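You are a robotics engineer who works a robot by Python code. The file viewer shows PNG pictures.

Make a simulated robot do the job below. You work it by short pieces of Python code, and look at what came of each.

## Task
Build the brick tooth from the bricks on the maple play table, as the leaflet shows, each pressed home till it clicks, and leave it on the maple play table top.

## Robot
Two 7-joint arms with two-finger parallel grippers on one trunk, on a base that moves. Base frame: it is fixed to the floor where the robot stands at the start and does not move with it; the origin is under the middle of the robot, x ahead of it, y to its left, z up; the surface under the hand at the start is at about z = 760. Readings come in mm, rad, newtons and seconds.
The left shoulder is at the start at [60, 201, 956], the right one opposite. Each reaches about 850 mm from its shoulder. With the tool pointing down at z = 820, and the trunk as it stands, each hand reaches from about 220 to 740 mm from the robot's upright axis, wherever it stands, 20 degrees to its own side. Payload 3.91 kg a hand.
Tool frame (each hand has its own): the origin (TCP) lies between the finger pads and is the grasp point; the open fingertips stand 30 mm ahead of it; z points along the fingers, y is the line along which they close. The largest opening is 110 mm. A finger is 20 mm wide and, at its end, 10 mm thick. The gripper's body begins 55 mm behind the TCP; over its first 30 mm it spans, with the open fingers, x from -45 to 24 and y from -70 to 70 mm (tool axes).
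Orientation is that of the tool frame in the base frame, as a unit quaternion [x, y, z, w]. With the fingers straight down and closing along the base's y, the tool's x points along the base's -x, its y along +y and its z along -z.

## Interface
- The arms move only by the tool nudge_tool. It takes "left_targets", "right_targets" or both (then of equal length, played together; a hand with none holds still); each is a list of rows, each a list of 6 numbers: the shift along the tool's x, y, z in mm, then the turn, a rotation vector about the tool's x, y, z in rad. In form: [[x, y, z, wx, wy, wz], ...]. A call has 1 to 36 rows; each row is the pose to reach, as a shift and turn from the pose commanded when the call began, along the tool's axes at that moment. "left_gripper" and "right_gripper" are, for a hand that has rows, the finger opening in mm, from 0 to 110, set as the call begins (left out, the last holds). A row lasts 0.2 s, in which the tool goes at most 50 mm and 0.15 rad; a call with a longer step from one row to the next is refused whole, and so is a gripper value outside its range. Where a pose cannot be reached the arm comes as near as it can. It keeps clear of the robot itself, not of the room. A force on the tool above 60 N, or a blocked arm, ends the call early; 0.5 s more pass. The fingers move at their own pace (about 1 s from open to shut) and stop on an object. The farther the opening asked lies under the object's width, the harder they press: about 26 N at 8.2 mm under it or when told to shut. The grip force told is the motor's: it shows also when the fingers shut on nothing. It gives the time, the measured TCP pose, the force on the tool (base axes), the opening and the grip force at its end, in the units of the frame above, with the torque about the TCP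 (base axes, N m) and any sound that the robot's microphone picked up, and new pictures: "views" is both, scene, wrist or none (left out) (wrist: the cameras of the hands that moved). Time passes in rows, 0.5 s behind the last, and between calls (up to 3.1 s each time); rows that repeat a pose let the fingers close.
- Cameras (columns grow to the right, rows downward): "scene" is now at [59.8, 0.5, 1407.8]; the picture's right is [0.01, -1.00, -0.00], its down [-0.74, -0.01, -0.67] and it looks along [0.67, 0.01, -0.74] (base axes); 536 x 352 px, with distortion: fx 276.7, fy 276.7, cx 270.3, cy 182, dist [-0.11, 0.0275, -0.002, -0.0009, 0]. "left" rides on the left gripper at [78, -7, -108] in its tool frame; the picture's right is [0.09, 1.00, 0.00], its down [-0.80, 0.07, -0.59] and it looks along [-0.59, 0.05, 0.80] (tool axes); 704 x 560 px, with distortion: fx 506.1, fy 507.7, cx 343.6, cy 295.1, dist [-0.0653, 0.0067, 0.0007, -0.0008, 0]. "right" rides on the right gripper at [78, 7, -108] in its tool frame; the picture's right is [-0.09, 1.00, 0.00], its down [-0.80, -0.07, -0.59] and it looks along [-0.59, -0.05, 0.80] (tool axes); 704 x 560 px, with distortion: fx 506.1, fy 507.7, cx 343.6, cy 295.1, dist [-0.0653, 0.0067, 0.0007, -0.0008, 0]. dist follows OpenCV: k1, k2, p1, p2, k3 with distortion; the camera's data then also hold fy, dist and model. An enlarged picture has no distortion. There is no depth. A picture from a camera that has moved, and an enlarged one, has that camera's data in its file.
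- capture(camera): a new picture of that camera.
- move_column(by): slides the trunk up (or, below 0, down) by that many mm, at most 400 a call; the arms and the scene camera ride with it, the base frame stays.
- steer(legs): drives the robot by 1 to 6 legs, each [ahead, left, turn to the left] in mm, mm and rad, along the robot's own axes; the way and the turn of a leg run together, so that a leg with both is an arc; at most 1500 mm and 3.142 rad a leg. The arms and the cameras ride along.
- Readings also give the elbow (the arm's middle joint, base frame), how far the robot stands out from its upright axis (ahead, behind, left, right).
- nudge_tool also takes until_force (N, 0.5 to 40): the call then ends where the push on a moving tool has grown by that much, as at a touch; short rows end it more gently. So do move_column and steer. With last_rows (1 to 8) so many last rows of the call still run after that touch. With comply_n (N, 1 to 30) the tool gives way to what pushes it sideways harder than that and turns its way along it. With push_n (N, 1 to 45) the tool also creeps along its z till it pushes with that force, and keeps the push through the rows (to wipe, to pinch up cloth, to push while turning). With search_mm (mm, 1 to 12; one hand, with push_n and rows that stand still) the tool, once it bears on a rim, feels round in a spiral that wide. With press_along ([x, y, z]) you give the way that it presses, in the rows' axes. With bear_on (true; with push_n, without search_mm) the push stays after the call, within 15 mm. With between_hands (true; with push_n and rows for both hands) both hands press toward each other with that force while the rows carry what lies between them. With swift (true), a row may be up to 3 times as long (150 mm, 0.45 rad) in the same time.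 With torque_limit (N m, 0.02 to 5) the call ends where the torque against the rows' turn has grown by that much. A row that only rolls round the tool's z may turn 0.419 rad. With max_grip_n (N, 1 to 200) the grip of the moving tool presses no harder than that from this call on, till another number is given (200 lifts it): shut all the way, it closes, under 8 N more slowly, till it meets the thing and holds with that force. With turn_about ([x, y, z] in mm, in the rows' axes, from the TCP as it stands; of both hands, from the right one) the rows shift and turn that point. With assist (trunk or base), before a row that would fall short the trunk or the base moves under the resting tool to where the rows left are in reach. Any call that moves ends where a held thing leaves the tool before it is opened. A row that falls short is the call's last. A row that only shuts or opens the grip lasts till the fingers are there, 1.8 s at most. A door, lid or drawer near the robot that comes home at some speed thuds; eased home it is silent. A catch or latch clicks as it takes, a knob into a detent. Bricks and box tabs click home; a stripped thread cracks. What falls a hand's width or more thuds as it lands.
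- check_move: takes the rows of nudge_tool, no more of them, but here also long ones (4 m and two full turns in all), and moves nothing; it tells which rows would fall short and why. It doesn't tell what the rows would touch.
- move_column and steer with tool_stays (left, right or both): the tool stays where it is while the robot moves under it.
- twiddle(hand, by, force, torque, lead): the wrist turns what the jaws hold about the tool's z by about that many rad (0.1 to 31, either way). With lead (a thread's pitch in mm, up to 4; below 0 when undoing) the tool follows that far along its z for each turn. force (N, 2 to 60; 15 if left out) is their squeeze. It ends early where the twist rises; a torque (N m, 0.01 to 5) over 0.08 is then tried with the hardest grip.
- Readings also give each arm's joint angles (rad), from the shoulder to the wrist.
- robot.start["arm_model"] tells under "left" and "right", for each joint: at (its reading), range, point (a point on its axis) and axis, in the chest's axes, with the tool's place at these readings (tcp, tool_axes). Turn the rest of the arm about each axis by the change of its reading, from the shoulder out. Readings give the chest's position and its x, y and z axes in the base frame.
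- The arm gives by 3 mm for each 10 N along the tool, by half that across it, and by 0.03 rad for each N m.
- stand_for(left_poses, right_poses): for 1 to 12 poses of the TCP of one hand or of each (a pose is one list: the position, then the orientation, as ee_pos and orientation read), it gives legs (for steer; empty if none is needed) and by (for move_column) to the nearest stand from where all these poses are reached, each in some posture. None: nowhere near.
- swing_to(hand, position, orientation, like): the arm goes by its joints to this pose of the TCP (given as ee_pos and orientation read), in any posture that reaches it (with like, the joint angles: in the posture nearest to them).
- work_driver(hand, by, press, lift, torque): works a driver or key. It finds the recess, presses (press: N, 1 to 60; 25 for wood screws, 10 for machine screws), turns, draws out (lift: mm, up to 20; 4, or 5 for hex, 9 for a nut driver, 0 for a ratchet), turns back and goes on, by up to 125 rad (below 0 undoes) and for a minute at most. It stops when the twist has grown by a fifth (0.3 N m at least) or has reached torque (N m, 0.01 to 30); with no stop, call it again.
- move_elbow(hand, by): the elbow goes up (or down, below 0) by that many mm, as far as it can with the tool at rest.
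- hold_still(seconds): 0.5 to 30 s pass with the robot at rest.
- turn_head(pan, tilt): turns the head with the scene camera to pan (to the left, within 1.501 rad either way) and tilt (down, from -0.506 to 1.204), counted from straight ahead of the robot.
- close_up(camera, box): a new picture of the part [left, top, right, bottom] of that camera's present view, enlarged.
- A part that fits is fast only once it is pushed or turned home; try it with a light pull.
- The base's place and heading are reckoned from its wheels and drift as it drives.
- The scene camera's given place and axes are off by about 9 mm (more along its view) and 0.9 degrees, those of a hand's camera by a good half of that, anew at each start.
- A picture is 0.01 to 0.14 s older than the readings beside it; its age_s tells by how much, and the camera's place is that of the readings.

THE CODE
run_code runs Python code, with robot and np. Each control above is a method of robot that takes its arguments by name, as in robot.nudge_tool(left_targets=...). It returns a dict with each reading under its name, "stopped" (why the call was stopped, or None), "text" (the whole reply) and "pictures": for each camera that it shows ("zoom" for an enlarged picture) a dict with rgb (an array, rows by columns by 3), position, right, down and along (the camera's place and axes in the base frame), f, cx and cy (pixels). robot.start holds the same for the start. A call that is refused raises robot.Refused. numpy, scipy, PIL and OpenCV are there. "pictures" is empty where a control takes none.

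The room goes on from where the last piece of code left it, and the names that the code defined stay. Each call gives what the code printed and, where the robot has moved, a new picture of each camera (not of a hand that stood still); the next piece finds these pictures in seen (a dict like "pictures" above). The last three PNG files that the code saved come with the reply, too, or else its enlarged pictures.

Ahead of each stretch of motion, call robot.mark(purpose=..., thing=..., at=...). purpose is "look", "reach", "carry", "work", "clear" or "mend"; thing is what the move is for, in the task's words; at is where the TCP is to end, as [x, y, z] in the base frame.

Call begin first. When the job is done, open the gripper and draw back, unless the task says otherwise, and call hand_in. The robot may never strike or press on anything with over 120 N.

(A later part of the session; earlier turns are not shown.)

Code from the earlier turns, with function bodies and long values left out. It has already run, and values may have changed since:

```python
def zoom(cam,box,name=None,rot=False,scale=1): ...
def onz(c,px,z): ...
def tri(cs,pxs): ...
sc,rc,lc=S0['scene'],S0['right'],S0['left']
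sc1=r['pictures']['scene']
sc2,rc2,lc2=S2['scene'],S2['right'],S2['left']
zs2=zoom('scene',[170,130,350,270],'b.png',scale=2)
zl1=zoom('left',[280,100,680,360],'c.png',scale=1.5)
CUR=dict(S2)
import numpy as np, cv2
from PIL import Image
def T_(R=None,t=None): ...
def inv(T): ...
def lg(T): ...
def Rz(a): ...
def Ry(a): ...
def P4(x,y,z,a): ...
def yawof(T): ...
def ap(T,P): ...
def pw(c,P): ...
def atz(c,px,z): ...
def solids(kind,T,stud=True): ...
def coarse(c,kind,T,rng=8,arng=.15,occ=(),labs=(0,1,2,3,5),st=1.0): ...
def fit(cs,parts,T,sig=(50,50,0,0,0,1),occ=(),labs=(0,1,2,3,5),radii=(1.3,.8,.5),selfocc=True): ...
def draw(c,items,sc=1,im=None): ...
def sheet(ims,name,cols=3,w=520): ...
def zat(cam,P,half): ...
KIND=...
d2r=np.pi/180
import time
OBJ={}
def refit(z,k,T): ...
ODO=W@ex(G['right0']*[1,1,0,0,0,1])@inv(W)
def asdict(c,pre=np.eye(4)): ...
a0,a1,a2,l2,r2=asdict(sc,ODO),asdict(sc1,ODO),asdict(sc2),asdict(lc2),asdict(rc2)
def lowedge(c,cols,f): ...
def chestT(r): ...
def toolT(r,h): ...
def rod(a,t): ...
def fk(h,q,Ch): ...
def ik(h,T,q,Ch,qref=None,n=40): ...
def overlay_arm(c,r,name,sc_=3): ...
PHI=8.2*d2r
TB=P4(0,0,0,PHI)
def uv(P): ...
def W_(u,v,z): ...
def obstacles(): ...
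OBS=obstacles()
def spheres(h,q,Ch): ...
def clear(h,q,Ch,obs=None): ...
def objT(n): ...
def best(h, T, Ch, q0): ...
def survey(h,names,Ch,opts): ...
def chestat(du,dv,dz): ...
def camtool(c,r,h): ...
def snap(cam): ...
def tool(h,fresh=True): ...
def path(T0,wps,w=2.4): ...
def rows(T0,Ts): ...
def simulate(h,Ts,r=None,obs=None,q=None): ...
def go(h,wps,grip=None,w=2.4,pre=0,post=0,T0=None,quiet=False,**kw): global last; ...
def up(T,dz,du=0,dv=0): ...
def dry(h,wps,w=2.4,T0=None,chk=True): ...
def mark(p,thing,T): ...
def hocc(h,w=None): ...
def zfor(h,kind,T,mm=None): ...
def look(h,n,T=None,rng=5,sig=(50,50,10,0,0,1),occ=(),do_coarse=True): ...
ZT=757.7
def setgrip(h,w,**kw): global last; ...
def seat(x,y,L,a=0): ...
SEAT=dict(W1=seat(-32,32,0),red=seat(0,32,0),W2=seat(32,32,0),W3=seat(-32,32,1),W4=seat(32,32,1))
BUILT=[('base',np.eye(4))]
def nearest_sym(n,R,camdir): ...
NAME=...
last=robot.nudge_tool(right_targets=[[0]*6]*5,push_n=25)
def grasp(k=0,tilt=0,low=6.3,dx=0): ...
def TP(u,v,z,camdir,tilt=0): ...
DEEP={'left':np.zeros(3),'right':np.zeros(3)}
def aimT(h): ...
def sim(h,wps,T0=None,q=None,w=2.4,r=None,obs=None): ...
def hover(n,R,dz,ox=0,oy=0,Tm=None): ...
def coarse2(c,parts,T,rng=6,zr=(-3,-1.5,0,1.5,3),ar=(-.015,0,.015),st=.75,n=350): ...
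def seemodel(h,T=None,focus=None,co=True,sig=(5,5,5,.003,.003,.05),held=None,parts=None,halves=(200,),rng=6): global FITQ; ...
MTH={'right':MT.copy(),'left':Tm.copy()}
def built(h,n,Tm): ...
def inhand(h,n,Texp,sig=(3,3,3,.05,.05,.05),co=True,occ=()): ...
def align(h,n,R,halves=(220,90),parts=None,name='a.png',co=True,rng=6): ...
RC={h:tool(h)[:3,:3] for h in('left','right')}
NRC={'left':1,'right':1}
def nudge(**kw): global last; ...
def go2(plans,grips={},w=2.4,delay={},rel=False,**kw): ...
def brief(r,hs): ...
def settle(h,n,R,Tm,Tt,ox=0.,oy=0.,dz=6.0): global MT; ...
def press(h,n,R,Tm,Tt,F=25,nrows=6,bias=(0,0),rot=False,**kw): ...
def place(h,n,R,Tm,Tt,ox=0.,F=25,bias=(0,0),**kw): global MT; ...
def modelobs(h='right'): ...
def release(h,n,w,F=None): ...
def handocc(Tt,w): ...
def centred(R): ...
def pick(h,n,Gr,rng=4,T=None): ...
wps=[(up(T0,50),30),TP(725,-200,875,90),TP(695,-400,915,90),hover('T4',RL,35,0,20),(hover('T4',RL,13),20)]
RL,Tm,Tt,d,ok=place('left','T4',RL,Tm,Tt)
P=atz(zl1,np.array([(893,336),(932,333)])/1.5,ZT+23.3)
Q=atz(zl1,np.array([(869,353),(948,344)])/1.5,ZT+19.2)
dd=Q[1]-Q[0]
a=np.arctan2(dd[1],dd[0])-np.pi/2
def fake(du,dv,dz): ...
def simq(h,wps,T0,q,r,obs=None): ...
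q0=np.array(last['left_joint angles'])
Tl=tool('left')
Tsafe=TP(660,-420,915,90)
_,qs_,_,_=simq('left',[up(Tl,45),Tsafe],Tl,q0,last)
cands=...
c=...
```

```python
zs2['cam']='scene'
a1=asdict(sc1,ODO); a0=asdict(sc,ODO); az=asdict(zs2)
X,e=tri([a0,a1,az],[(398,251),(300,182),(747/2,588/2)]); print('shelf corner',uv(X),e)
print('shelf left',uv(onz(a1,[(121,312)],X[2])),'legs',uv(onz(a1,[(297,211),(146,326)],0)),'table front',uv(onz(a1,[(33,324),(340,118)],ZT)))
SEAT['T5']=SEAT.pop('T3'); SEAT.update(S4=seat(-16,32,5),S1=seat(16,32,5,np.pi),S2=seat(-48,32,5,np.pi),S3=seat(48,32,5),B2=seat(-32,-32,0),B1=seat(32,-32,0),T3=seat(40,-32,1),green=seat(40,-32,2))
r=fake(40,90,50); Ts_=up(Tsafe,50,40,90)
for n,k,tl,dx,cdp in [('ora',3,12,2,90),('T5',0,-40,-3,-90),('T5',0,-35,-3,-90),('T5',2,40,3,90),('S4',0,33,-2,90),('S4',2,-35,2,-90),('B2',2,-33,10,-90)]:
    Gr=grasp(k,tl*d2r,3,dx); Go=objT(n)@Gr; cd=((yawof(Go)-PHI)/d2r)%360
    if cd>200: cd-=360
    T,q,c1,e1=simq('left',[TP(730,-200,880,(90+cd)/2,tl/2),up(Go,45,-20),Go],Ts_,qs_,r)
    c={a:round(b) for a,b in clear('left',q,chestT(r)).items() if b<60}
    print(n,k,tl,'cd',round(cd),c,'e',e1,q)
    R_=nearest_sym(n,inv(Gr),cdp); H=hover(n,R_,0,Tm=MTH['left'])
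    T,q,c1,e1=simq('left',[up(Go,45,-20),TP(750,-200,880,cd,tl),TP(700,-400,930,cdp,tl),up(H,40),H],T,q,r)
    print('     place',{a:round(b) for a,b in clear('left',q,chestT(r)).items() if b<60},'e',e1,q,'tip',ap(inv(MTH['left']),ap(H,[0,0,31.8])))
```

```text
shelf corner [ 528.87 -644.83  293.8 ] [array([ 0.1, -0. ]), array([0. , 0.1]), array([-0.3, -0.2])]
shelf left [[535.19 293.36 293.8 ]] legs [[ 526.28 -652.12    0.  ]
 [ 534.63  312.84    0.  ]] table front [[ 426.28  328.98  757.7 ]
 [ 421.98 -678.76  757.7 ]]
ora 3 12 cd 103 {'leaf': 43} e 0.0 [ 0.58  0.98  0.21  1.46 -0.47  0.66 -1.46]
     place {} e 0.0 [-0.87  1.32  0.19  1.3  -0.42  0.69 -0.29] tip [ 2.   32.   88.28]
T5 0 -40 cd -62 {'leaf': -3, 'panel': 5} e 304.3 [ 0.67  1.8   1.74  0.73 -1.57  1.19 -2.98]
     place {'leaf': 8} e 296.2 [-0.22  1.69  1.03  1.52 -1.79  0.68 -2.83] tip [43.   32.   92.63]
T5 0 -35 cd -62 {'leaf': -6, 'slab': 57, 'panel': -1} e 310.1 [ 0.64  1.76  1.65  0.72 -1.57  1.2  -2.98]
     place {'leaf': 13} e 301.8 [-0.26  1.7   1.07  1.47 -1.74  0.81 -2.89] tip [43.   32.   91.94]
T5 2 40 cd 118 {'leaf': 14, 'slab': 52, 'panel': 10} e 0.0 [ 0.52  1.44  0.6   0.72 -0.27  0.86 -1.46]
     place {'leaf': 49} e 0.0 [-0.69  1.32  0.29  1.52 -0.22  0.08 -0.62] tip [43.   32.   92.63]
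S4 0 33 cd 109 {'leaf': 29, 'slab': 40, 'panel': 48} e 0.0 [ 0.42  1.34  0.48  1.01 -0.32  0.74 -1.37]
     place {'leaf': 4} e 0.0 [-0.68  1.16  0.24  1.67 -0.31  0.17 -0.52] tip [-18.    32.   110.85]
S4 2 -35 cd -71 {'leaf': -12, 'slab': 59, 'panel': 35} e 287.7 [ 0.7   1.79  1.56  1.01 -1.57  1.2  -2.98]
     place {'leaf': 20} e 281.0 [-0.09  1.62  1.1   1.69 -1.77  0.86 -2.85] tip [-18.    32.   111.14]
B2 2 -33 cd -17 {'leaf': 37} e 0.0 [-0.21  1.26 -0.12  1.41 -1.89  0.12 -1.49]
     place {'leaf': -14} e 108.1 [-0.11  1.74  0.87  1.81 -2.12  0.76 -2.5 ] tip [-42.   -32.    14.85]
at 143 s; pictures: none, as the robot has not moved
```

```python
def cdof(G): return ((yawof(G)-PHI)/d2r)%360
mo=modelobs('left')
for st in [(40,90,50),(45,110,70)]:
  print('--',st); r=fake(*st); T=up(Tsafe,st[2],st[0],st[1]); q=qs_
  for n,k,tl,dx,cdp in [('ora',1,-10,0,270),('T5',0,-40,-3,270),('S4',2,-35,2,270),('B2',2,-33,10,270)]:
    Gr=grasp(k,tl*d2r,3,dx); Go=objT(n)@Gr; cd=cdof(Go); c0=cdof(T)
    pre=[TP(700,-380,930,(c0+cd)/2 if n=='ora' else 270,0 if n=='ora' else -15)] 
    T,q,c1,e1=simq('left',pre+[TP(735,-200,880,cd,tl*.7),up(Go,45,-20),Go],T,q,r)
    c={a:round(b) for a,b in clear('left',q,chestT(r)).items() if b<60}
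    print(n,k,tl,'cd',round(cd),'path',c1,'end',c,'e',e1,q)
    R_=nearest_sym(n,inv(Gr),cdp); H=hover(n,R_,0,Tm=MTH['left'])
    T,q,c1,e1=simq('left',[up(Go,45,-20),TP(750,-200,880,cd,tl),TP(720,-400,930,cdp,tl),up(H,40 if n!='B2' else 130),H],T,q,r)
    print('     place path',c1,{a:round(b) for a,b in clear('left',q,chestT(r)).items() if b<60},'e',e1,q,'tip',ap(inv(MTH['left']),ap(H,[0,0,31.8])))
```

```text
-- (40, 90, 50)
ora 1 -10 cd 283 path {'leaf': 37, 'strut': 41, 'slab': 33} end {'leaf': 37} e 0.0 [ 0.25  0.99 -0.29  1.47  0.16  0.61  1.26]
     place path {'leaf': 39, 'strut': 45, 'slab': 31} {} e 0.0 [-1.16  1.34 -0.27  1.27  0.29  0.72  2.41] tip [ 0.   32.   87.94]
T5 0 -40 cd 298 path {'leaf': 27, 'slab': 16, 'panel': 18} end {'leaf': 27, 'slab': 43, 'panel': 18} e 0.0 [0.36 1.39 0.09 0.72 0.36 0.86 1.43]
     place path {'leaf': 30, 'slab': 19, 'panel': 21} {'leaf': 51} e 0.0 [-0.74  1.31  0.22  1.52  0.52  0.09  1.83] tip [43.   32.   92.63]
S4 2 -35 cd 289 path {'leaf': 40, 'slab': 17} end {'leaf': 56, 'slab': 36, 'panel': 55} e 0.0 [ 0.18  1.29 -0.07  1.01  0.49  0.77  1.32]
     place path {'leaf': 34, 'slab': 19} {'leaf': 36} e 0.0 [-0.76  1.15  0.11  1.69  0.61  0.15  1.77] tip [-18.    32.   111.14]
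B2 2 -33 cd 343 path {'leaf': 26, 'slab': 40} end {'leaf': 36} e 0.0 [-0.3   1.28 -0.26  1.41  0.69 -0.04  2.33]
     place path {'leaf': 18, 'slab': 36} {'leaf': 32} e 0.0 [-0.64  1.38  0.28  1.81  0.46 -0.21  1.79] tip [-42.   -32.    14.85]
-- (45, 110, 70)
ora 1 -10 cd 283 path {'leaf': 40, 'strut': 41, 'slab': 26} end {'leaf': 43} e 0.0 [ 0.25  1.02 -0.25  1.5   0.12  0.54  1.31]
     place path {'leaf': 41, 'strut': 45, 'slab': 31} {} e 0.0 [-1.17  1.41 -0.25  1.18  0.27  0.73  2.46] tip [ 0.   32.   87.94]
T5 0 -40 cd 298 path {'leaf': 38, 'slab': 15, 'panel': 18} end {'leaf': 38, 'slab': 40, 'panel': 18} e 0.0 [0.37 1.42 0.16 0.76 0.29 0.79 1.45]
     place path {'leaf': 30, 'slab': 18, 'panel': 21} {'leaf': 51} e 0.0 [-0.77  1.38  0.22  1.44  0.46  0.08  1.89] tip [43.   32.   92.63]
S4 2 -35 cd 289 path {'leaf': 40, 'slab': 17} end {'slab': 34, 'panel': 55} e 0.0 [ 0.19  1.33 -0.    1.02  0.42  0.7   1.35]
     place path {'leaf': 34, 'slab': 19} {'leaf': 36} e 0.0 [-0.78  1.23  0.13  1.63  0.56  0.12  1.83] tip [-18.    32.   111.14]
B2 2 -33 cd 343 path {'leaf': 25, 'slab': 40} end {'leaf': 40} e 0.0 [-0.33  1.34 -0.26  1.38  0.63 -0.07  2.42]
     place path {'leaf': 19, 'slab': 36} {'leaf': 32} e 0.0 [-0.7   1.45  0.25  1.73  0.39 -0.2   1.89] tip [-42.   -32.    14.85]
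at 143 s; pictures: none, as the robot has not moved
```

```python
release('left','T4',56)
Tl=tool('left'); Tsafe=TP(645,-420,915,135)
w=[(up(Tl,45),30),Tsafe]; sim('left',w,obs=modelobs('left'))
mark('clear',NAME['T4'],Tsafe)
go2({'left':w})
before={h:tool(h) for h in('left','right')}; rb=dict(last)
GrO=grasp(1,-10*d2r,3); GO=objT('ora')@GrO
mark('reach',NAME['ora'],GO)
last=robot.move_column(by=70,tool_stays='right'); brief(last,['left','right'])
hd=last['robot x, y, heading'][2]; dv_=Rz(PHI-hd)@np.array([45,110,0])
last=robot.steer(legs=[[round(dv_[0],1),round(dv_[1],1),0]],tool_stays='right'); brief(last,['left','right'])
print(last['robot x, y, heading'],uv(last['chest position']),last['stands out'],uv(last['left_ee_pos']),uv(last['right_ee_pos']))
```

```text
t 144.7   left [581.4, -318.5, 875.0] F [-0.6, -0.1, 0.8] Tq [0.01, -0.03, -0.02] w 55.6 g 0.0 q [-0.75  1.06  0.15  1.52 -0.48  0.89 -0.37]
left rows 9 {'leaf': (53, 0), 'm3': (54, 0), 'm5': (38, 0), 'm6': (50, 0), 'm7': (25, 0), 'm8': (41, 0), 'm9': (23, 0)} ikerr 0.0 qend [-0.73  1.21  0.    1.   -0.28  1.18  0.08] min|q6| 0.91 max dq 0.1
t 147.0   left [698.7, -323.1, 914.2] F [-1.1, 0.0, 0.6] Tq [0.0, 0.01, 0.0] w 55.6 g 0.0 q [-0.73  1.21  0.    1.01 -0.28  1.18  0.08]
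   left rows 9 err [-0.83 -0.82  0.06] [-0.04  0.05  0.06] {}
t 148.8   left [698.4, -323.2, 983.0] F [-0.4, 0.8, -0.7] Tq [0.03, 0.05, -0.02] w 55.6 g 0.0 q [-0.73  1.21  0.01  1.01 -0.29  1.18  0.09]
t 148.8   right [737.6, -556.6, 900.7] F [-0.6, -0.3, -0.5] Tq [0.0, 0.01, 0.01] w 56.0 g 0.1 q [ 0.6   0.75  0.22  1.51 -0.64  0.84 -0.81]
t 151.7   left [727.0, -210.0, 984.3] F [0.9, -0.2, 0.3] Tq [0.05, 0.02, -0.01] w 55.6 g 0.1 q [-0.73  1.21  0.01  1.01 -0.29  1.18  0.09]
t 151.7   right [737.5, -558.8, 900.6] F [0.0, 0.2, -0.3] Tq [-0.01, 0.01, -0.01] w 56.0 g 0.2 q [ 0.84  0.73  0.24  1.4  -0.57  0.88 -1.11]
[222.9, -104.1, 0.15] [ 207.17 -137.05 1125.1 ] [539.0, 287.0, 297.0, 600.0] [ 689.62 -311.54  984.3 ] [ 650.26 -658.28  900.6 ]
at 152 s; pictures: scene, right, left
```

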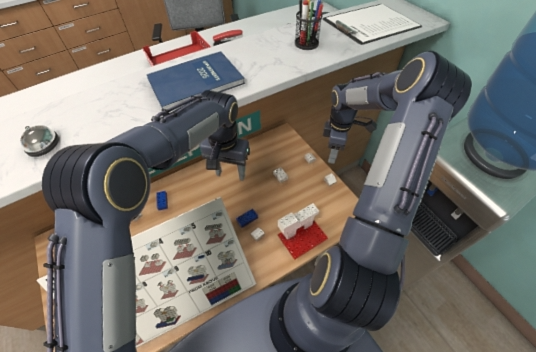

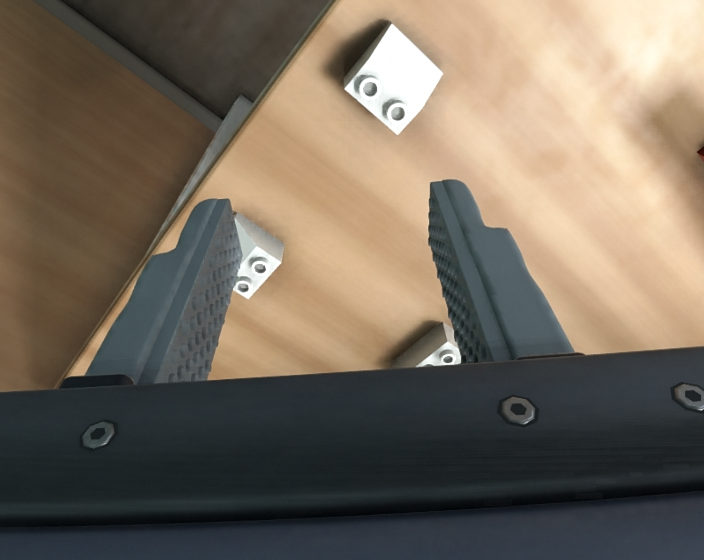

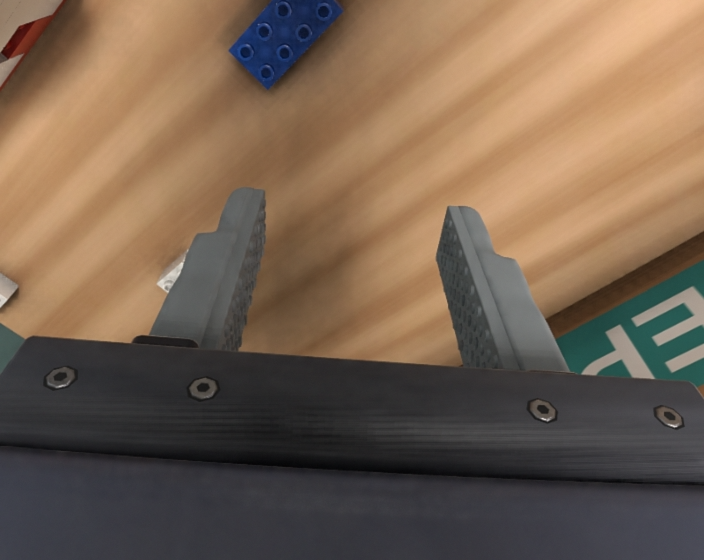

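```python
for h in('left','right'): RC[h]=tool(h)[:3,:3]; NRC[h]=1
snap('scene')
look('right','S2',rng=6); look('left','B1',rng=7)
for n in('B1','T3','S1','S3','B2'):
    z=zat('scene',objT(n)[:3,3],45); T=coarse(z,KIND[n],objT(n),7,.03); T,ms,q=fit(z,KIND[n],T); print('scene',n,T[:3,3]-objT(n)[:3,3],round((yawof(T)-OBJ[n][2])/d2r,2),q)
c=CUR['scene']; im=cv2.resize(c['rgb'],None,fx=3,fy=3,interpolation=cv2.INTER_CUBIC)
def pl(P,col): cv2.polylines(im,[((pw(c,ap(TB,P))+.5)*3).astype(np.int32)],False,col,1,cv2.LINE_AA)
vs=np.linspace(-800,350,40)
pl(np.c_[812+0*vs,vs,1061+0*vs],(255,0,0)); pl(np.c_[812+0*vs,vs,1095+0*vs],(0,160,0))
vs=np.linspace(-252,175,20); pl(np.c_[593+0*vs,vs,1024+0*vs],(255,0,0))
Image.fromarray(im).save('a.png')
Tl=tool('left'); cd=cdof(GO); print(cd)
wl=[TP(705,-250,900,190,-3),TP(730,-50,870,265,-8),up(GO,50,10)]
T,q=sim('left',wl); sim('left',[GO],T0=T,q=q)
```

```text
S2 [ 707.05 -551.24  758.69] yaw -171.93 (0.052, 114) moved [-0.41  1.38  0.99]
B1 [ 681.91 -229.5   758.19] yaw 101.32 (0.058, 279) moved [-0.83 -2.5   0.49]
scene B1 [-1.59 -1.66  0.  ] 0.07 (0.122, 322)
scene T3 [-1.64 -1.76  0.  ] 0.13 (0.137, 247)
scene S1 [-1.39 -1.53  0.  ] 0.0 (0.102, 116)
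scene S3 [-1.43 -1.71  0.  ] 0.2 (0.162, 111)
scene B2 [-1.4  -1.71  0.  ] 0.06 (0.165, 325)
283.1283541713227
left rows 24 {'leaf': (5, 6), 'strut': (63, 19), 'slab': (41, 0)} ikerr 0.0 qend [ 0.1   0.95 -0.44  1.5   0.33  0.66  1.19] min|q6| 0.63 max dq 0.11
left rows 4 {'leaf': (41, 3), 'slab': (68, 0)} ikerr 0.0 qend [ 0.17  1.05 -0.39  1.49  0.35  0.56  1.14] min|q6| 0.56 max dq 0.04
at 152 s; pictures: a.png
```

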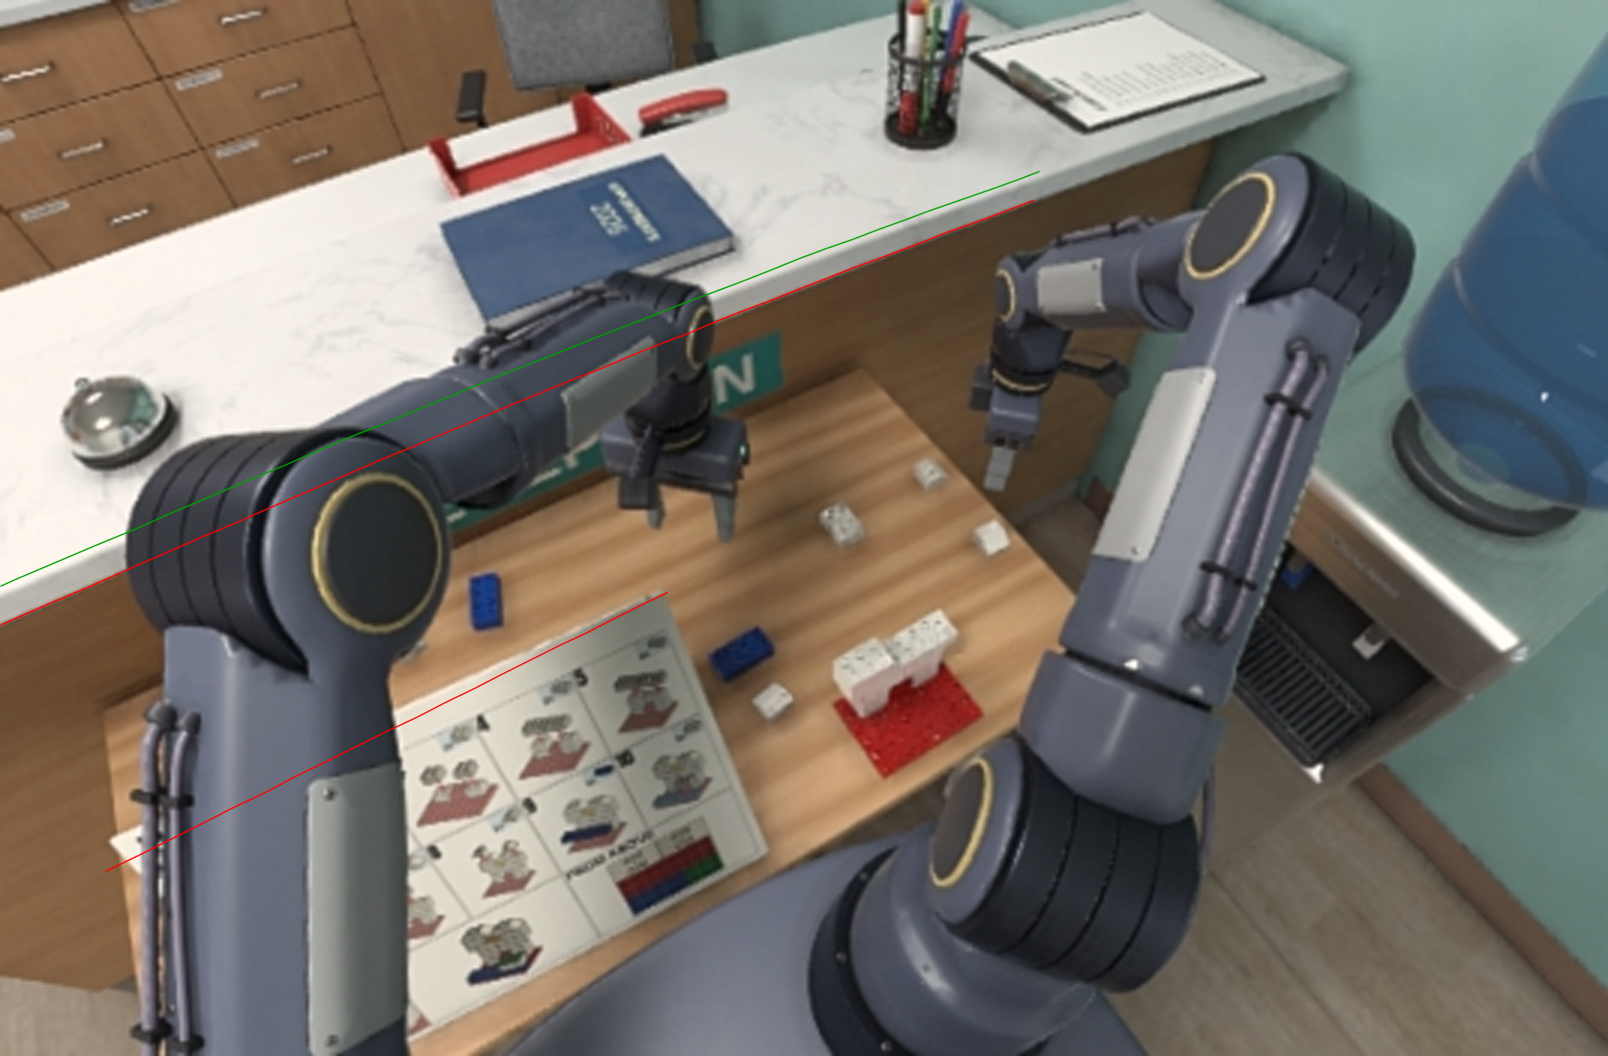

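```python
zz=zoom('scene',[10,255,100,314],'a.png'); zz['cam']='scene'
zr=zoom('scene',[180,175,270,295],'b.png'); zr['cam']='scene'
for n in OBJ: OBJ[n][:2]+=[-1.2,-1.5]
for h in MTH: MTH[h]=T_(None,[-1.2,-1.5,0])@MTH[h]
print('TL',uv(atz(c,[(37,280.3)],1024)),'TR',uv(atz(c,[(221.7,197.3)],1024)),'BR',uv(atz(c,[(255,285)],765)))
print('from left cam',uv(atz(lc2,[(92,117),(400,156),(700,201)],1022)))
print('BL',uv(onz(a0,[(185,236)],765)),'TL0',uv(onz(a2,[(0,252)],1024)))
```

```text
TL [[ 611.66  168.32 1024.  ]] TR [[ 592.35 -251.08 1024.  ]] BR [[ 443.48 -238.57  765.  ]]
from left cam [[ 599.56 -250.1  1022.  ]
 [ 605.55  -97.48 1022.  ]
 [ 611.93   69.7  1022.  ]]
BL [[462.   174.84 765.  ]] TL0 [[ 615.15   81.66 1024.  ]]
at 152 s; pictures: a.png, b.png
```

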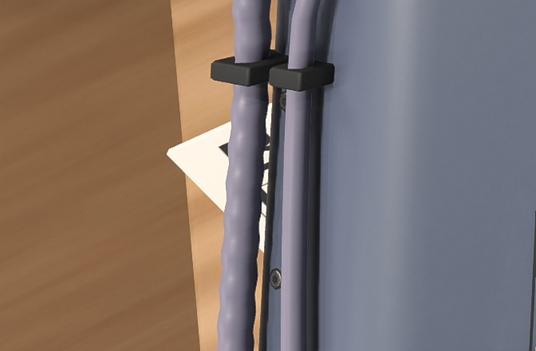

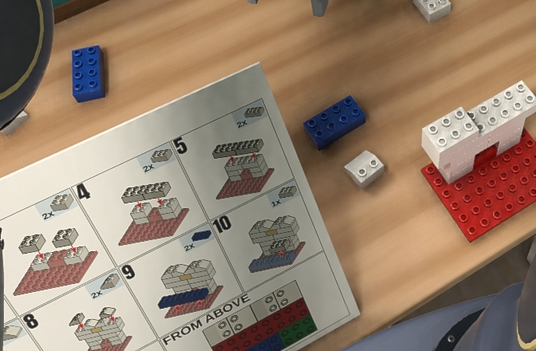

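```python
a_=np.arctan2(259,150)
OBS['leaf']=(TB@P4(443,-243,765,-2.7*d2r)@T_(Ry(-a_)),(0,-3,-6),(301,422,1))
OBS['strut']=(TB,(500,-135,759),(640,60,800))
from scipy.optimize import minimize
def lowest(T): return ap(T,[(x,y,40) for x in(-15,15) for y in(-30,30)])[:,2].min()
def optpath(h,head,mids,tail,obs=None,T0=None,q0=None,cap=40,it=220,zlow=800,r=None):
    T0=tool(h) if T0 is None else T0; m0=np.array(mids,float); sc=np.array([15,25,15,12,4.])
    def build(x): return head+[TP(*m) for m in m0+x.reshape(m0.shape)*sc]+tail
    def cost(x):
        w=build(x); Ts=path(T0,w,2.4); Ch=chestT(r or last); q=np.array((r or last)[h+'_joint angles']) if q0 is None else q0; c=0
        for T in Ts:
            q,e=ik(h,T,q,Ch,n=12); cl=clear(h,q,Ch,obs); cl.pop('strut',None)
            c+=sum(max(0,(cap if k[0]!='m' else 22)-v)**2 for k,v in cl.items())/100+e*e/10
        c+=sum(max(0,zlow-lowest(T))**2 for T in w[len(head):len(head)+len(m0)])/20
        return c+.25*len(Ts)+.03*(x**2).sum()
    n=m0.size; s=minimize(cost,np.zeros(n),method='Nelder-Mead',options=dict(maxfev=it,initial_simplex=np.vstack([np.zeros(n),np.eye(n)])))
    print((m0+s.x.reshape(m0.shape)*sc).round().tolist()); return build(s.x)
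t0=time.time()
wl=optpath('left',[],[(715,-290,900,185,0),(738,-60,865,262,-10)],[up(GO,45,10)])
T,q=sim('left',wl); sim('left',[GO],T0=T,q=q); print(time.time()-t0)
```

```text
[[718.0, -321.0, 914.0, 197.0, -2.0], [727.0, -48.0, 865.0, 259.0, -8.0]]
left rows 23 {'leaf': (39, 3), 'strut': (47, 18), 'slab': (40, 12)} ikerr 0.0 qend [ 0.13  0.95 -0.4   1.49  0.28  0.65  1.22] min|q6| 0.62 max dq 0.12
left rows 4 {'leaf': (30, 3), 'slab': (69, 0)} ikerr 0.0 qend [ 0.19  1.04 -0.36  1.49  0.3   0.56  1.17] min|q6| 0.56 max dq 0.03
21.91768717765808
at 152 s; pictures: none, as the robot has not moved
```

```python
mark('reach',NAME['ora'],GO)
go2({'left':wl})
snap('left'); z=zfor('left','22',objT('ora')); T=coarse(z,'22',objT('ora'),7,.15,z['occ']); z,T,ms=look('left','ora',T=T,rng=2)
OBJ['ora']=np.array([T[0,3],T[1,3],yawof(T)])
Image.fromarray(draw(z,[('22',T,[],(0,255,0))])).save('a.png')
```

```text
t 156.6   left [677.6, 294.4, 837.7] F [-0.9, 0.1, -0.4] Tq [-0.01, 0.03, 0.0] w 55.6 g 0.0 q [ 0.12  0.95 -0.42  1.5   0.31  0.65  1.2 ]
   left rows 23 err [-0.52  0.52 -1.25] [-0.22  0.13 -0.08] {'leaf': 55, 'slab': 67}
ora [666.45 286.63 759.13] yaw 22.64 (0.078, 186) moved [-2.5   2.29  1.43]
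at 157 s; pictures: scene, left, a.png
```

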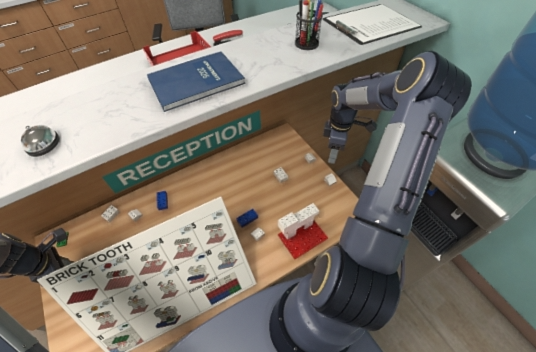

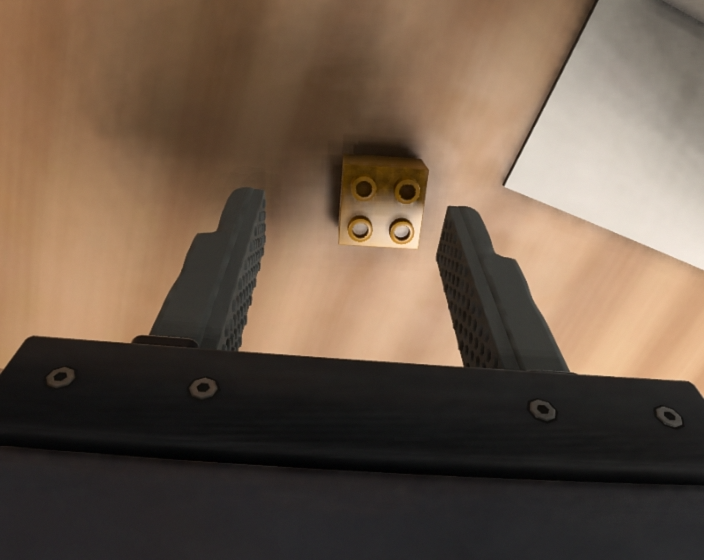

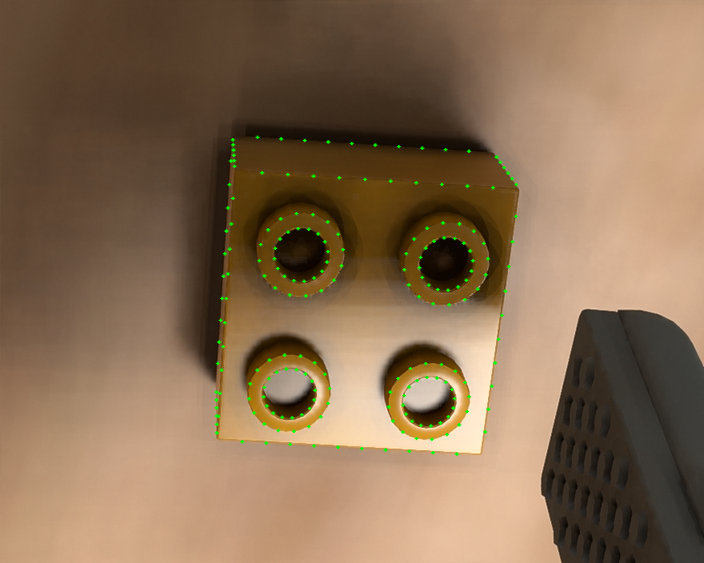

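```python
NAME['ora']='gold 2x2 brick'
GrO=grasp(1,-10*d2r,3.2,-1.5)
RL=pick('left','ora',GrO,rng=2)
MT=MTH['left']; RL=nearest_sym('ora',RL,270); T0=tool('left')
wl=optpath('left',[(up(T0,45,10),30)],[(728,-50,865,275,-10),(705,-400,915,270,-10)],[hover('ora',RL,38,8,25),(hover('ora',RL,12,6),20)],obs=modelobs('left'))
sim('left',wl,obs=modelobs('left'))
Image.fromarray(CUR['left']['rgb'][::2,::2]).save('a.png')
```

```text
ora [666.46 286.62 759.2 ] yaw 22.69 (0.072, 186) moved [ 0.01 -0.01  1.5 ]
t 157.9   left [665.2, 293.0, 793.8] F [0.5, 0.6, -0.5] Tq [0.01, -0.02, -0.02] w 55.6 g 0.1 q [ 0.18  1.03 -0.38  1.51  0.34  0.54  1.16]
   left rows 4 err [-0.33 -0.16  1.54] [ 0.12 -0.   -0.02] {'leaf': 28}
in hand ora off [-0.38  0.05  0.55] [-0.03 -0.14 -0.17] (0.049, 190)
t 158.8   left [665.2, 293.3, 793.9] F [-0.2, 0.1, -0.3] Tq [-0.02, 0.02, -0.03] w 30.7 g 25.6 q [ 0.18  1.03 -0.38  1.51  0.34  0.54  1.16]
in hand ora off [-0.05 -0.37 -0.35] [ 0.16  0.05 -0.16] (0.056, 172)
in tool [-1.98  0.05 36.26]
[[730.0, -49.0, 866.0, 275.0, -10.0], [710.0, -423.0, 923.0, 272.0, -10.0]]
left rows 23 {'leaf': (30, 0), 'strut': (48, 4), 'slab': (44, 14), 'm3': (59, 22), 'm4': (60, 22), 'm5': (41, 22), 'm6': (41, 22), 'm7': (26, 21), 'm8': (27, 21), 'm9': (18, 20)} ikerr 0.0 qend [-1.24  1.42 -0.38  1.16  0.44  0.78  2.38] min|q6| 0.55 max dq 0.19
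at 159 s; pictures: scene, left, a.png
```

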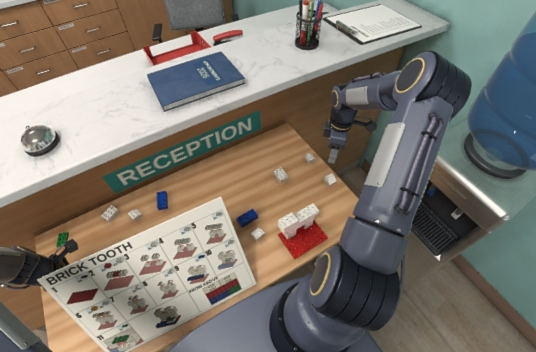

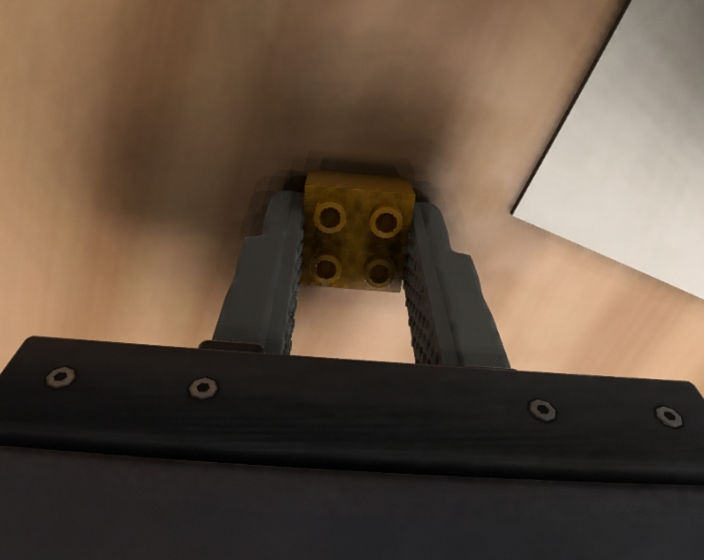

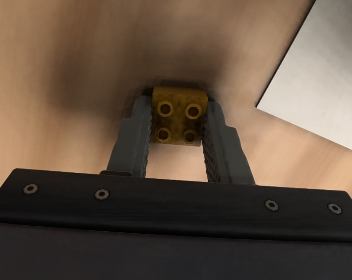

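```python
def chk(h,wps):
    T0=T_(RC[h],tool(h)[:3,3]); t=robot.check_move(**{h+'_targets':rows(T_(None,DEEP[h])@T0,path(T0,wps,2.4))})['text']; print('check:',t); return t.startswith('every row')
wl[-1]=(hover('ora',RL,13,7),20)
assert chk('left',wl)
mark('carry',NAME['ora'],hover('ora',RL,0))
go2({'left':wl})
RL,Tm,Tt,d=align('left','ora',RL,rng=7)
```

```text
check: every row is in reach
t 163.8   left [588.3, -362.7, 886.2] F [0.5, -0.3, 0.0] Tq [-0.01, -0.03, 0.0] w 30.7 g 26.0 q [-1.24  1.42 -0.38  1.18  0.44  0.77  2.38]
   left rows 23 err [-1.12  0.23  2.66] [ 0.16 -0.   -0.09] {}
model moved [-2.94 -1.   -0.16] [-0.02 -0.1  -0.1 ] (0.108, 860)
   POOR FIT
in hand ora off [ 0.04  0.04 -0.01] [ 0.09  0.01 -0.04] (0.061, 171)
brick vs seat (mm) [ 9.45  0.9  10.33] deg [0.25 0.12 0.19]
at 164 s; pictures: scene, left, a.png
```

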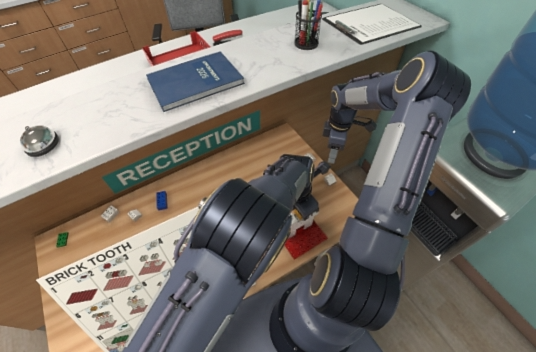

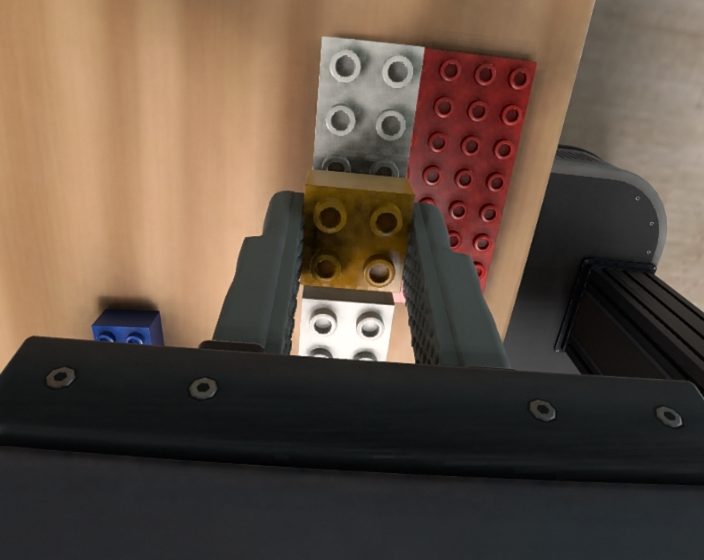

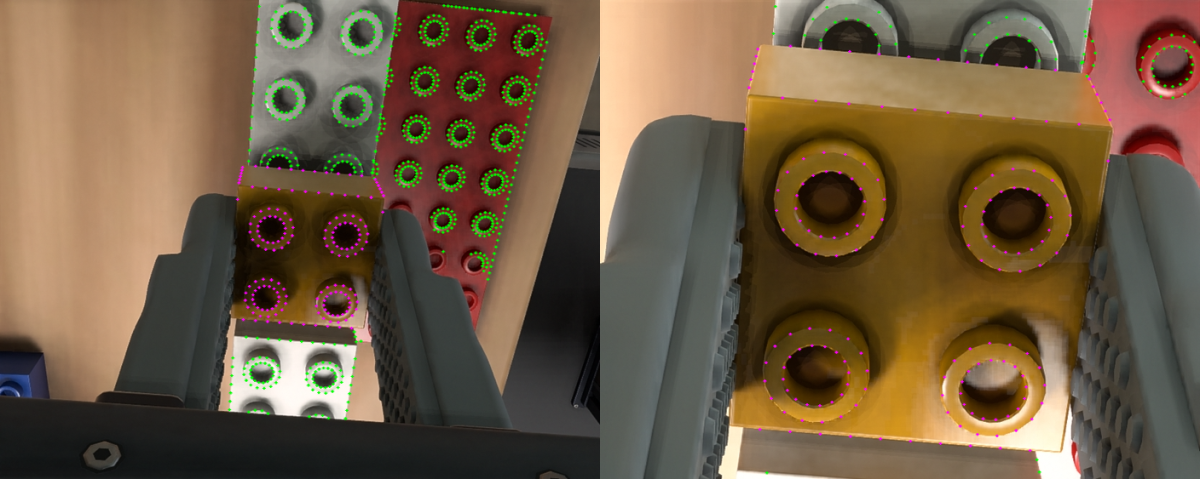

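```python
def asbuilt(h,Tm,idx,held=(),half=220,focus=None):
    z=zat(h,ap(Tm,focus if focus is not None else BUILT[idx[0]][1][:3,3]),half); out={}
    for i in idx:
        k,Tr=BUILT[i]
        oc=hocc(h)+list(held)+[(a,np.array(b)-[.6,.6,.1],np.array(d)+[.6,.6,.1]) for j,(k2,T2) in enumerate(BUILT) if j!=i and j>0 for a,b,d in solids(k2,Tm@T2,False)]
        T,ms,q=fit(z,k,Tm@Tr,sig=(1,1,1,.004,.004,.01),occ=oc,radii=(.8,.6,.4,.4)); d=lg(inv(Tm@Tr)@T); print(i,k,Tr[:3,3],d[:3],d[3:]/d2r,q); out[i]=T
    return out
o=asbuilt('left',Tm,[0,9,10],solids('22',Tt@RL),focus=SEAT['ora'][:3,3])
for i in o: print(i,lg(inv(o[i]@inv(BUILT[i][1])@SEAT['ora'])@Tt@RL))
```

```text
0 base [0. 0. 0.] [0.09 0.21 0.65] [ 0.19  0.09 -0.04] (0.095, 497)
9 24 [32. 32. 64.] [0.14 0.07 1.42] [ 0.01 -0.01  0.11] (0.062, 169)
10 23 [-40.   32.   83.2] [0.15 0.03 0.01] [0.07 0.03 0.08] (0.069, 98)
0 [9.2  0.99 9.59 0.   0.   0.  ]
9 [9.32 0.88 8.92 0.   0.   0.  ]
10 [ 9.3   0.82 10.35  0.    0.    0.  ]
at 164 s; pictures: 670_zoom.png
```

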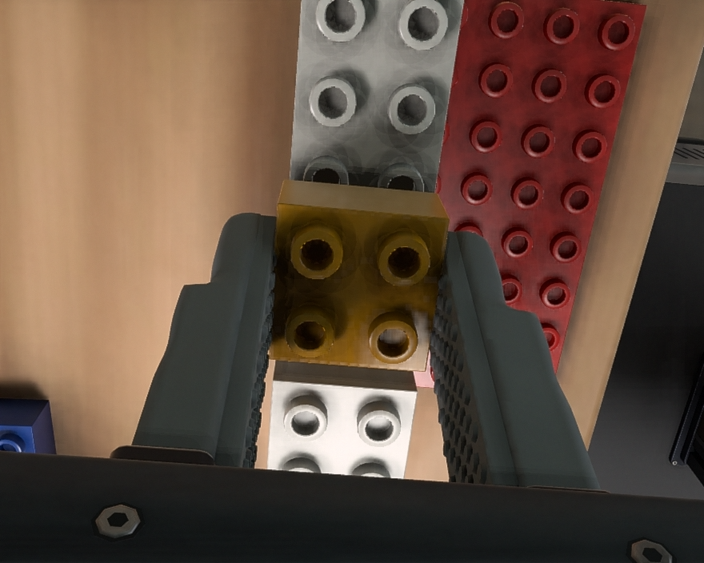

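```python
def place(h,n,R,Tm,Tt,ox=0.,F=25,bias=(0,0),qmax=.125,**kw):
    global MT
    assert FITQ<qmax
    R,Tm,Tt,d=settle(h,n,R,Tm,Tt,ox)
    global STATE; STATE=(R,Tm,Tt,d)
    assert FITQ<qmax and np.abs(d[:2]).max()<1.6 and np.abs(d[3:]).max()<.02,'look first'
    ok=press(h,n,R,Tm,Tt,F=F,bias=bias,**kw)
    MT=Tm; R,Tm,Tt,d=align(h,n,R,rng=4)
    print('CLICK' if ok else 'NO CLICK')
    return R,Tm,Tt,d,ok
RL,Tm,Tt,d,ok=place('left','ora',RL,Tm,Tt,ox=.4,F=22)
o=asbuilt('left',Tm,[0,9,10],solids('22',Tt@RL),focus=SEAT['ora'][:3,3])
```

```text
t 164.9   left [585.8, -354.5, 881.8] F [-0.2, 0.4, 0.3] Tq [-0.03, 0.0, -0.02] w 30.7 g 26.1 q [-1.23  1.41 -0.37  1.22  0.44  0.74  2.35]
model moved [ 0.17 -0.06  0.85] [0.04 0.03 0.1 ] (0.108, 968)
   POOR FIT
in hand ora off [-0.01  0.03 -0.01] [ 0.07  0.01 -0.01] (0.061, 172)
brick vs seat (mm) [0.22 0.36 6.33] deg [ 0.27  0.16 -0.33]
t 166.2   left [584.5, -355.7, 877.3] F [-1.6, 5.8, 23.4] Tq [0.1, 0.04, -0.02] w 30.7 g 26.2 q [-1.23  1.42 -0.36  1.21  0.44  0.73  2.35]
  > heard: click
model moved [-0.53 -0.18 -0.47] [ 0.02  0.21 -0.07] (0.083, 896)
in hand ora off [-0.05  0.01 -0.03] [ 0.07  0.09 -0.01] (0.065, 172)
brick vs seat (mm) [0.03 0.17 0.21] deg [ 0.47 -0.11 -0.24]
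CLICK
0 base [0. 0. 0.] [0.03 0.17 0.42] [ 0.37 -0.04 -0.01] (0.083, 530)
9 24 [32. 32. 64.] [0.08 0.06 0.72] [ 0.   -0.02  0.11] (0.062, 171)
10 23 [-40.   32.   83.2] [-0.16 -0.03 -0.37] [ 0.08 -0.01  0.24] (0.064, 107)
at 166 s; pictures: scene, left, a.png
```

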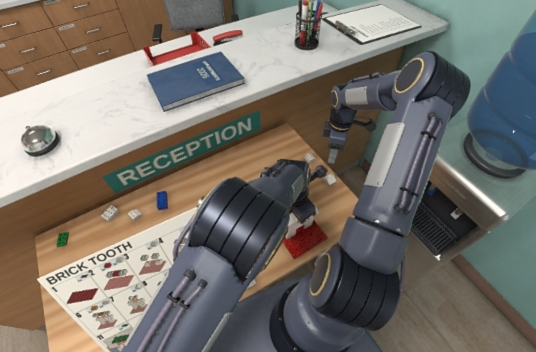

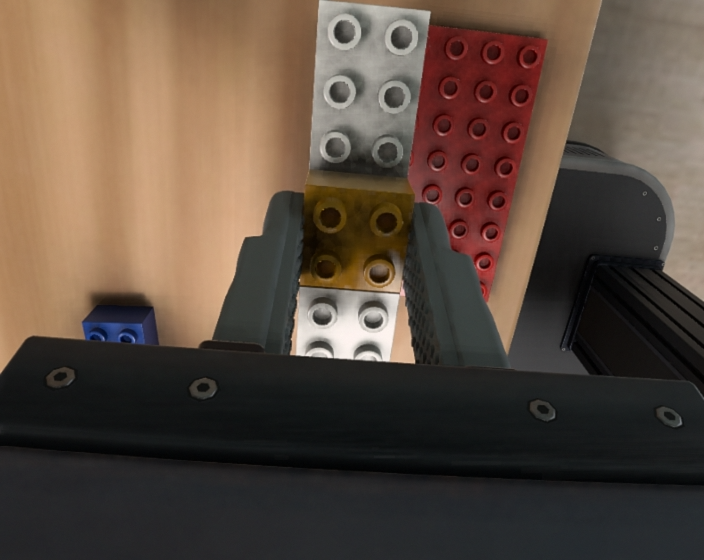

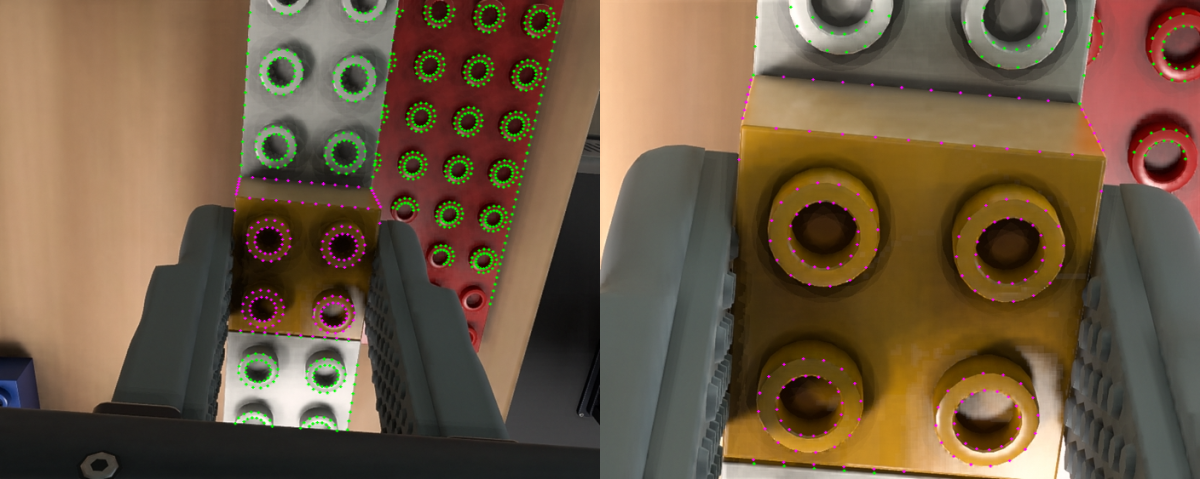

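```python
built('left','ora',Tm)
def back(G,d): return G@T_(None,[0,0,-d])
Tl=tool('left')
for tl in(-38,-42):
    Gr5=grasp(0,tl*d2r,2.5,-3); G5=objT('T5')@Gr5
    wl=[(up(Tl,45),30),TP(710,-420,925,272,-12),TP(750,-170,865,285,-28),TP(800,70,835,cdof(G5),tl),back(G5,50)]
    T,q=sim('left',wl); sim('left',[G5],T0=T,q=q)
Gr5=grasp(0,-40*d2r,2.5,-3); G5=objT('T5')@Gr5
wl=optpath('left',[(up(Tl,45),30)],[(710,-420,925,272,-12),(755,-170,860,285,-28),(815,75,830,296,-40)],[back(G5,50)],obs=modelobs('left'),it=300)
T,q=sim('left',wl,obs=modelobs('left')); sim('left',[G5],T0=T,q=q); chk('left',wl)
```

```text
left rows 22 {'leaf': (44, 17), 'slab': (12, 21), 'panel': (32, 21)} ikerr 0.0 qend [ 0.29  1.28 -0.09  0.88  0.56  0.85  1.35] min|q6| 0.44 max dq 0.19
left rows 4 {'leaf': (33, 3), 'slab': (14, 0), 'panel': (18, 3)} ikerr 0.0 qend [ 0.27  1.42 -0.09  0.74  0.56  0.83  1.38] min|q6| 0.83 max dq 0.05
left rows 22 {'leaf': (35, 17), 'slab': (25, 21), 'panel': (36, 21)} ikerr 0.0 qend [ 0.35  1.29 -0.02  0.88  0.57  0.85  1.29] min|q6| 0.43 max dq 0.19
left rows 4 {'leaf': (26, 3), 'slab': (27, 0), 'panel': (20, 3)} ikerr 0.0 qend [ 0.32  1.42 -0.02  0.75  0.57  0.84  1.32] min|q6| 0.84 max dq 0.05
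[[706.0, -424.0, 915.0, 271.0, -13.0], [757.0, -163.0, 859.0, 297.0, -30.0], [831.0, 105.0, 837.0, 299.0, -48.0]]
left rows 21 {'leaf': (37, 16), 'slab': (19, 20), 'panel': (34, 20), 'm3': (53, 0), 'm4': (56, 0), 'm5': (36, 0), 'm6': (38, 0), 'm7': (25, 0), 'm8': (26, 0), 'm9': (22, 1), 'm10': (21, 1)} ikerr 0.0 qend [0.35 1.28 0.03 0.88 0.47 0.83 1.36] min|q6| 0.3 max dq 0.19
left rows 4 {'leaf': (28, 3), 'slab': (22, 0), 'panel': (19, 3)} ikerr 0.0 qend [0.32 1.42 0.02 0.75 0.47 0.82 1.39] min|q6| 0.82 max dq 0.05
check: every row is in reach
at 166 s; pictures: scene
```

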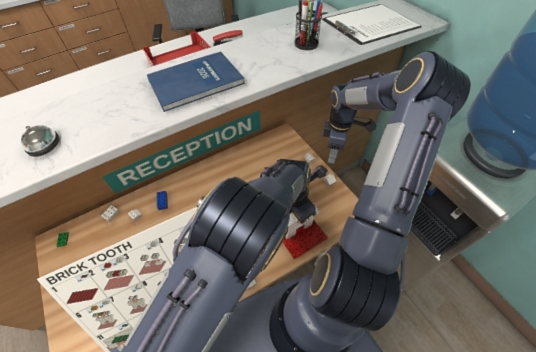

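```python
release('left','ora',56)
Gr5=grasp(0,-41*d2r,2.5,-3); G5=objT('T5')@Gr5
Tl=tool('left')
wl=[(up(Tl,45),30),TP(710,-420,925,272,-12),TP(750,-170,865,285,-28),TP(800,70,838,cdof(G5),-41),(up(back(G5,45),0,-15),30)]
T,q=sim('left',wl); sim('left',[G5],T0=T,q=q)
mark('reach',NAME['T5'],G5)
go2({'left':wl})
snap('left'); z,T,ms=look('left','T5',rng=6)
c=CUR['left']; im=draw(c,[('23',T,hocc('left'),(0,255,0))],sc=1.5)
for u_,z_,col in((953,ZT,(255,0,0)),(962,ZT,(0,255,255))):
    vs=np.linspace(-100,200,30); cv2.polylines(im,[((pw(c,ap(TB,np.c_[u_+0*vs,vs,z_+0*vs]))+.5)*1.5).astype(np.int32)],False,col,1,cv2.LINE_AA)
Image.fromarray(im).save('a.png')
```

```text
t 167.8   left [586.1, -354.8, 876.2] F [-0.2, 0.0, -0.7] Tq [-0.02, 0.01, 0.01] w 55.8 g 0.0 q [-1.23  1.42 -0.36  1.21  0.44  0.73  2.35]
left rows 22 {'leaf': (38, 17), 'slab': (31, 21), 'panel': (49, 21)} ikerr 0.0 qend [ 0.35  1.25 -0.02  0.97  0.58  0.8   1.26] min|q6| 0.43 max dq 0.19
left rows 4 {'leaf': (28, 3), 'slab': (32, 0), 'panel': (20, 3)} ikerr 0.0 qend [ 0.31  1.41 -0.04  0.76  0.57  0.83  1.33] min|q6| 0.8 max dq 0.08
t 172.5   left [835.8, 232.3, 824.5] F [-0.1, -0.4, 0.4] Tq [-0.03, 0.0, -0.04] w 55.8 g 0.0 q [ 0.35  1.24 -0.02  0.99  0.58  0.79  1.26]
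   left rows 22 err [-1.21 -0.85 -1.13] [ 0.09 -0.1   0.13] {'leaf': 58, 'slab': 31, 'panel': 50}
T5 [877.17 194.96 758.3 ] yaw 126.46 (0.03, 256) moved [-0.71  0.13  0.6 ]
at 173 s; pictures: scene, left, a.png
```

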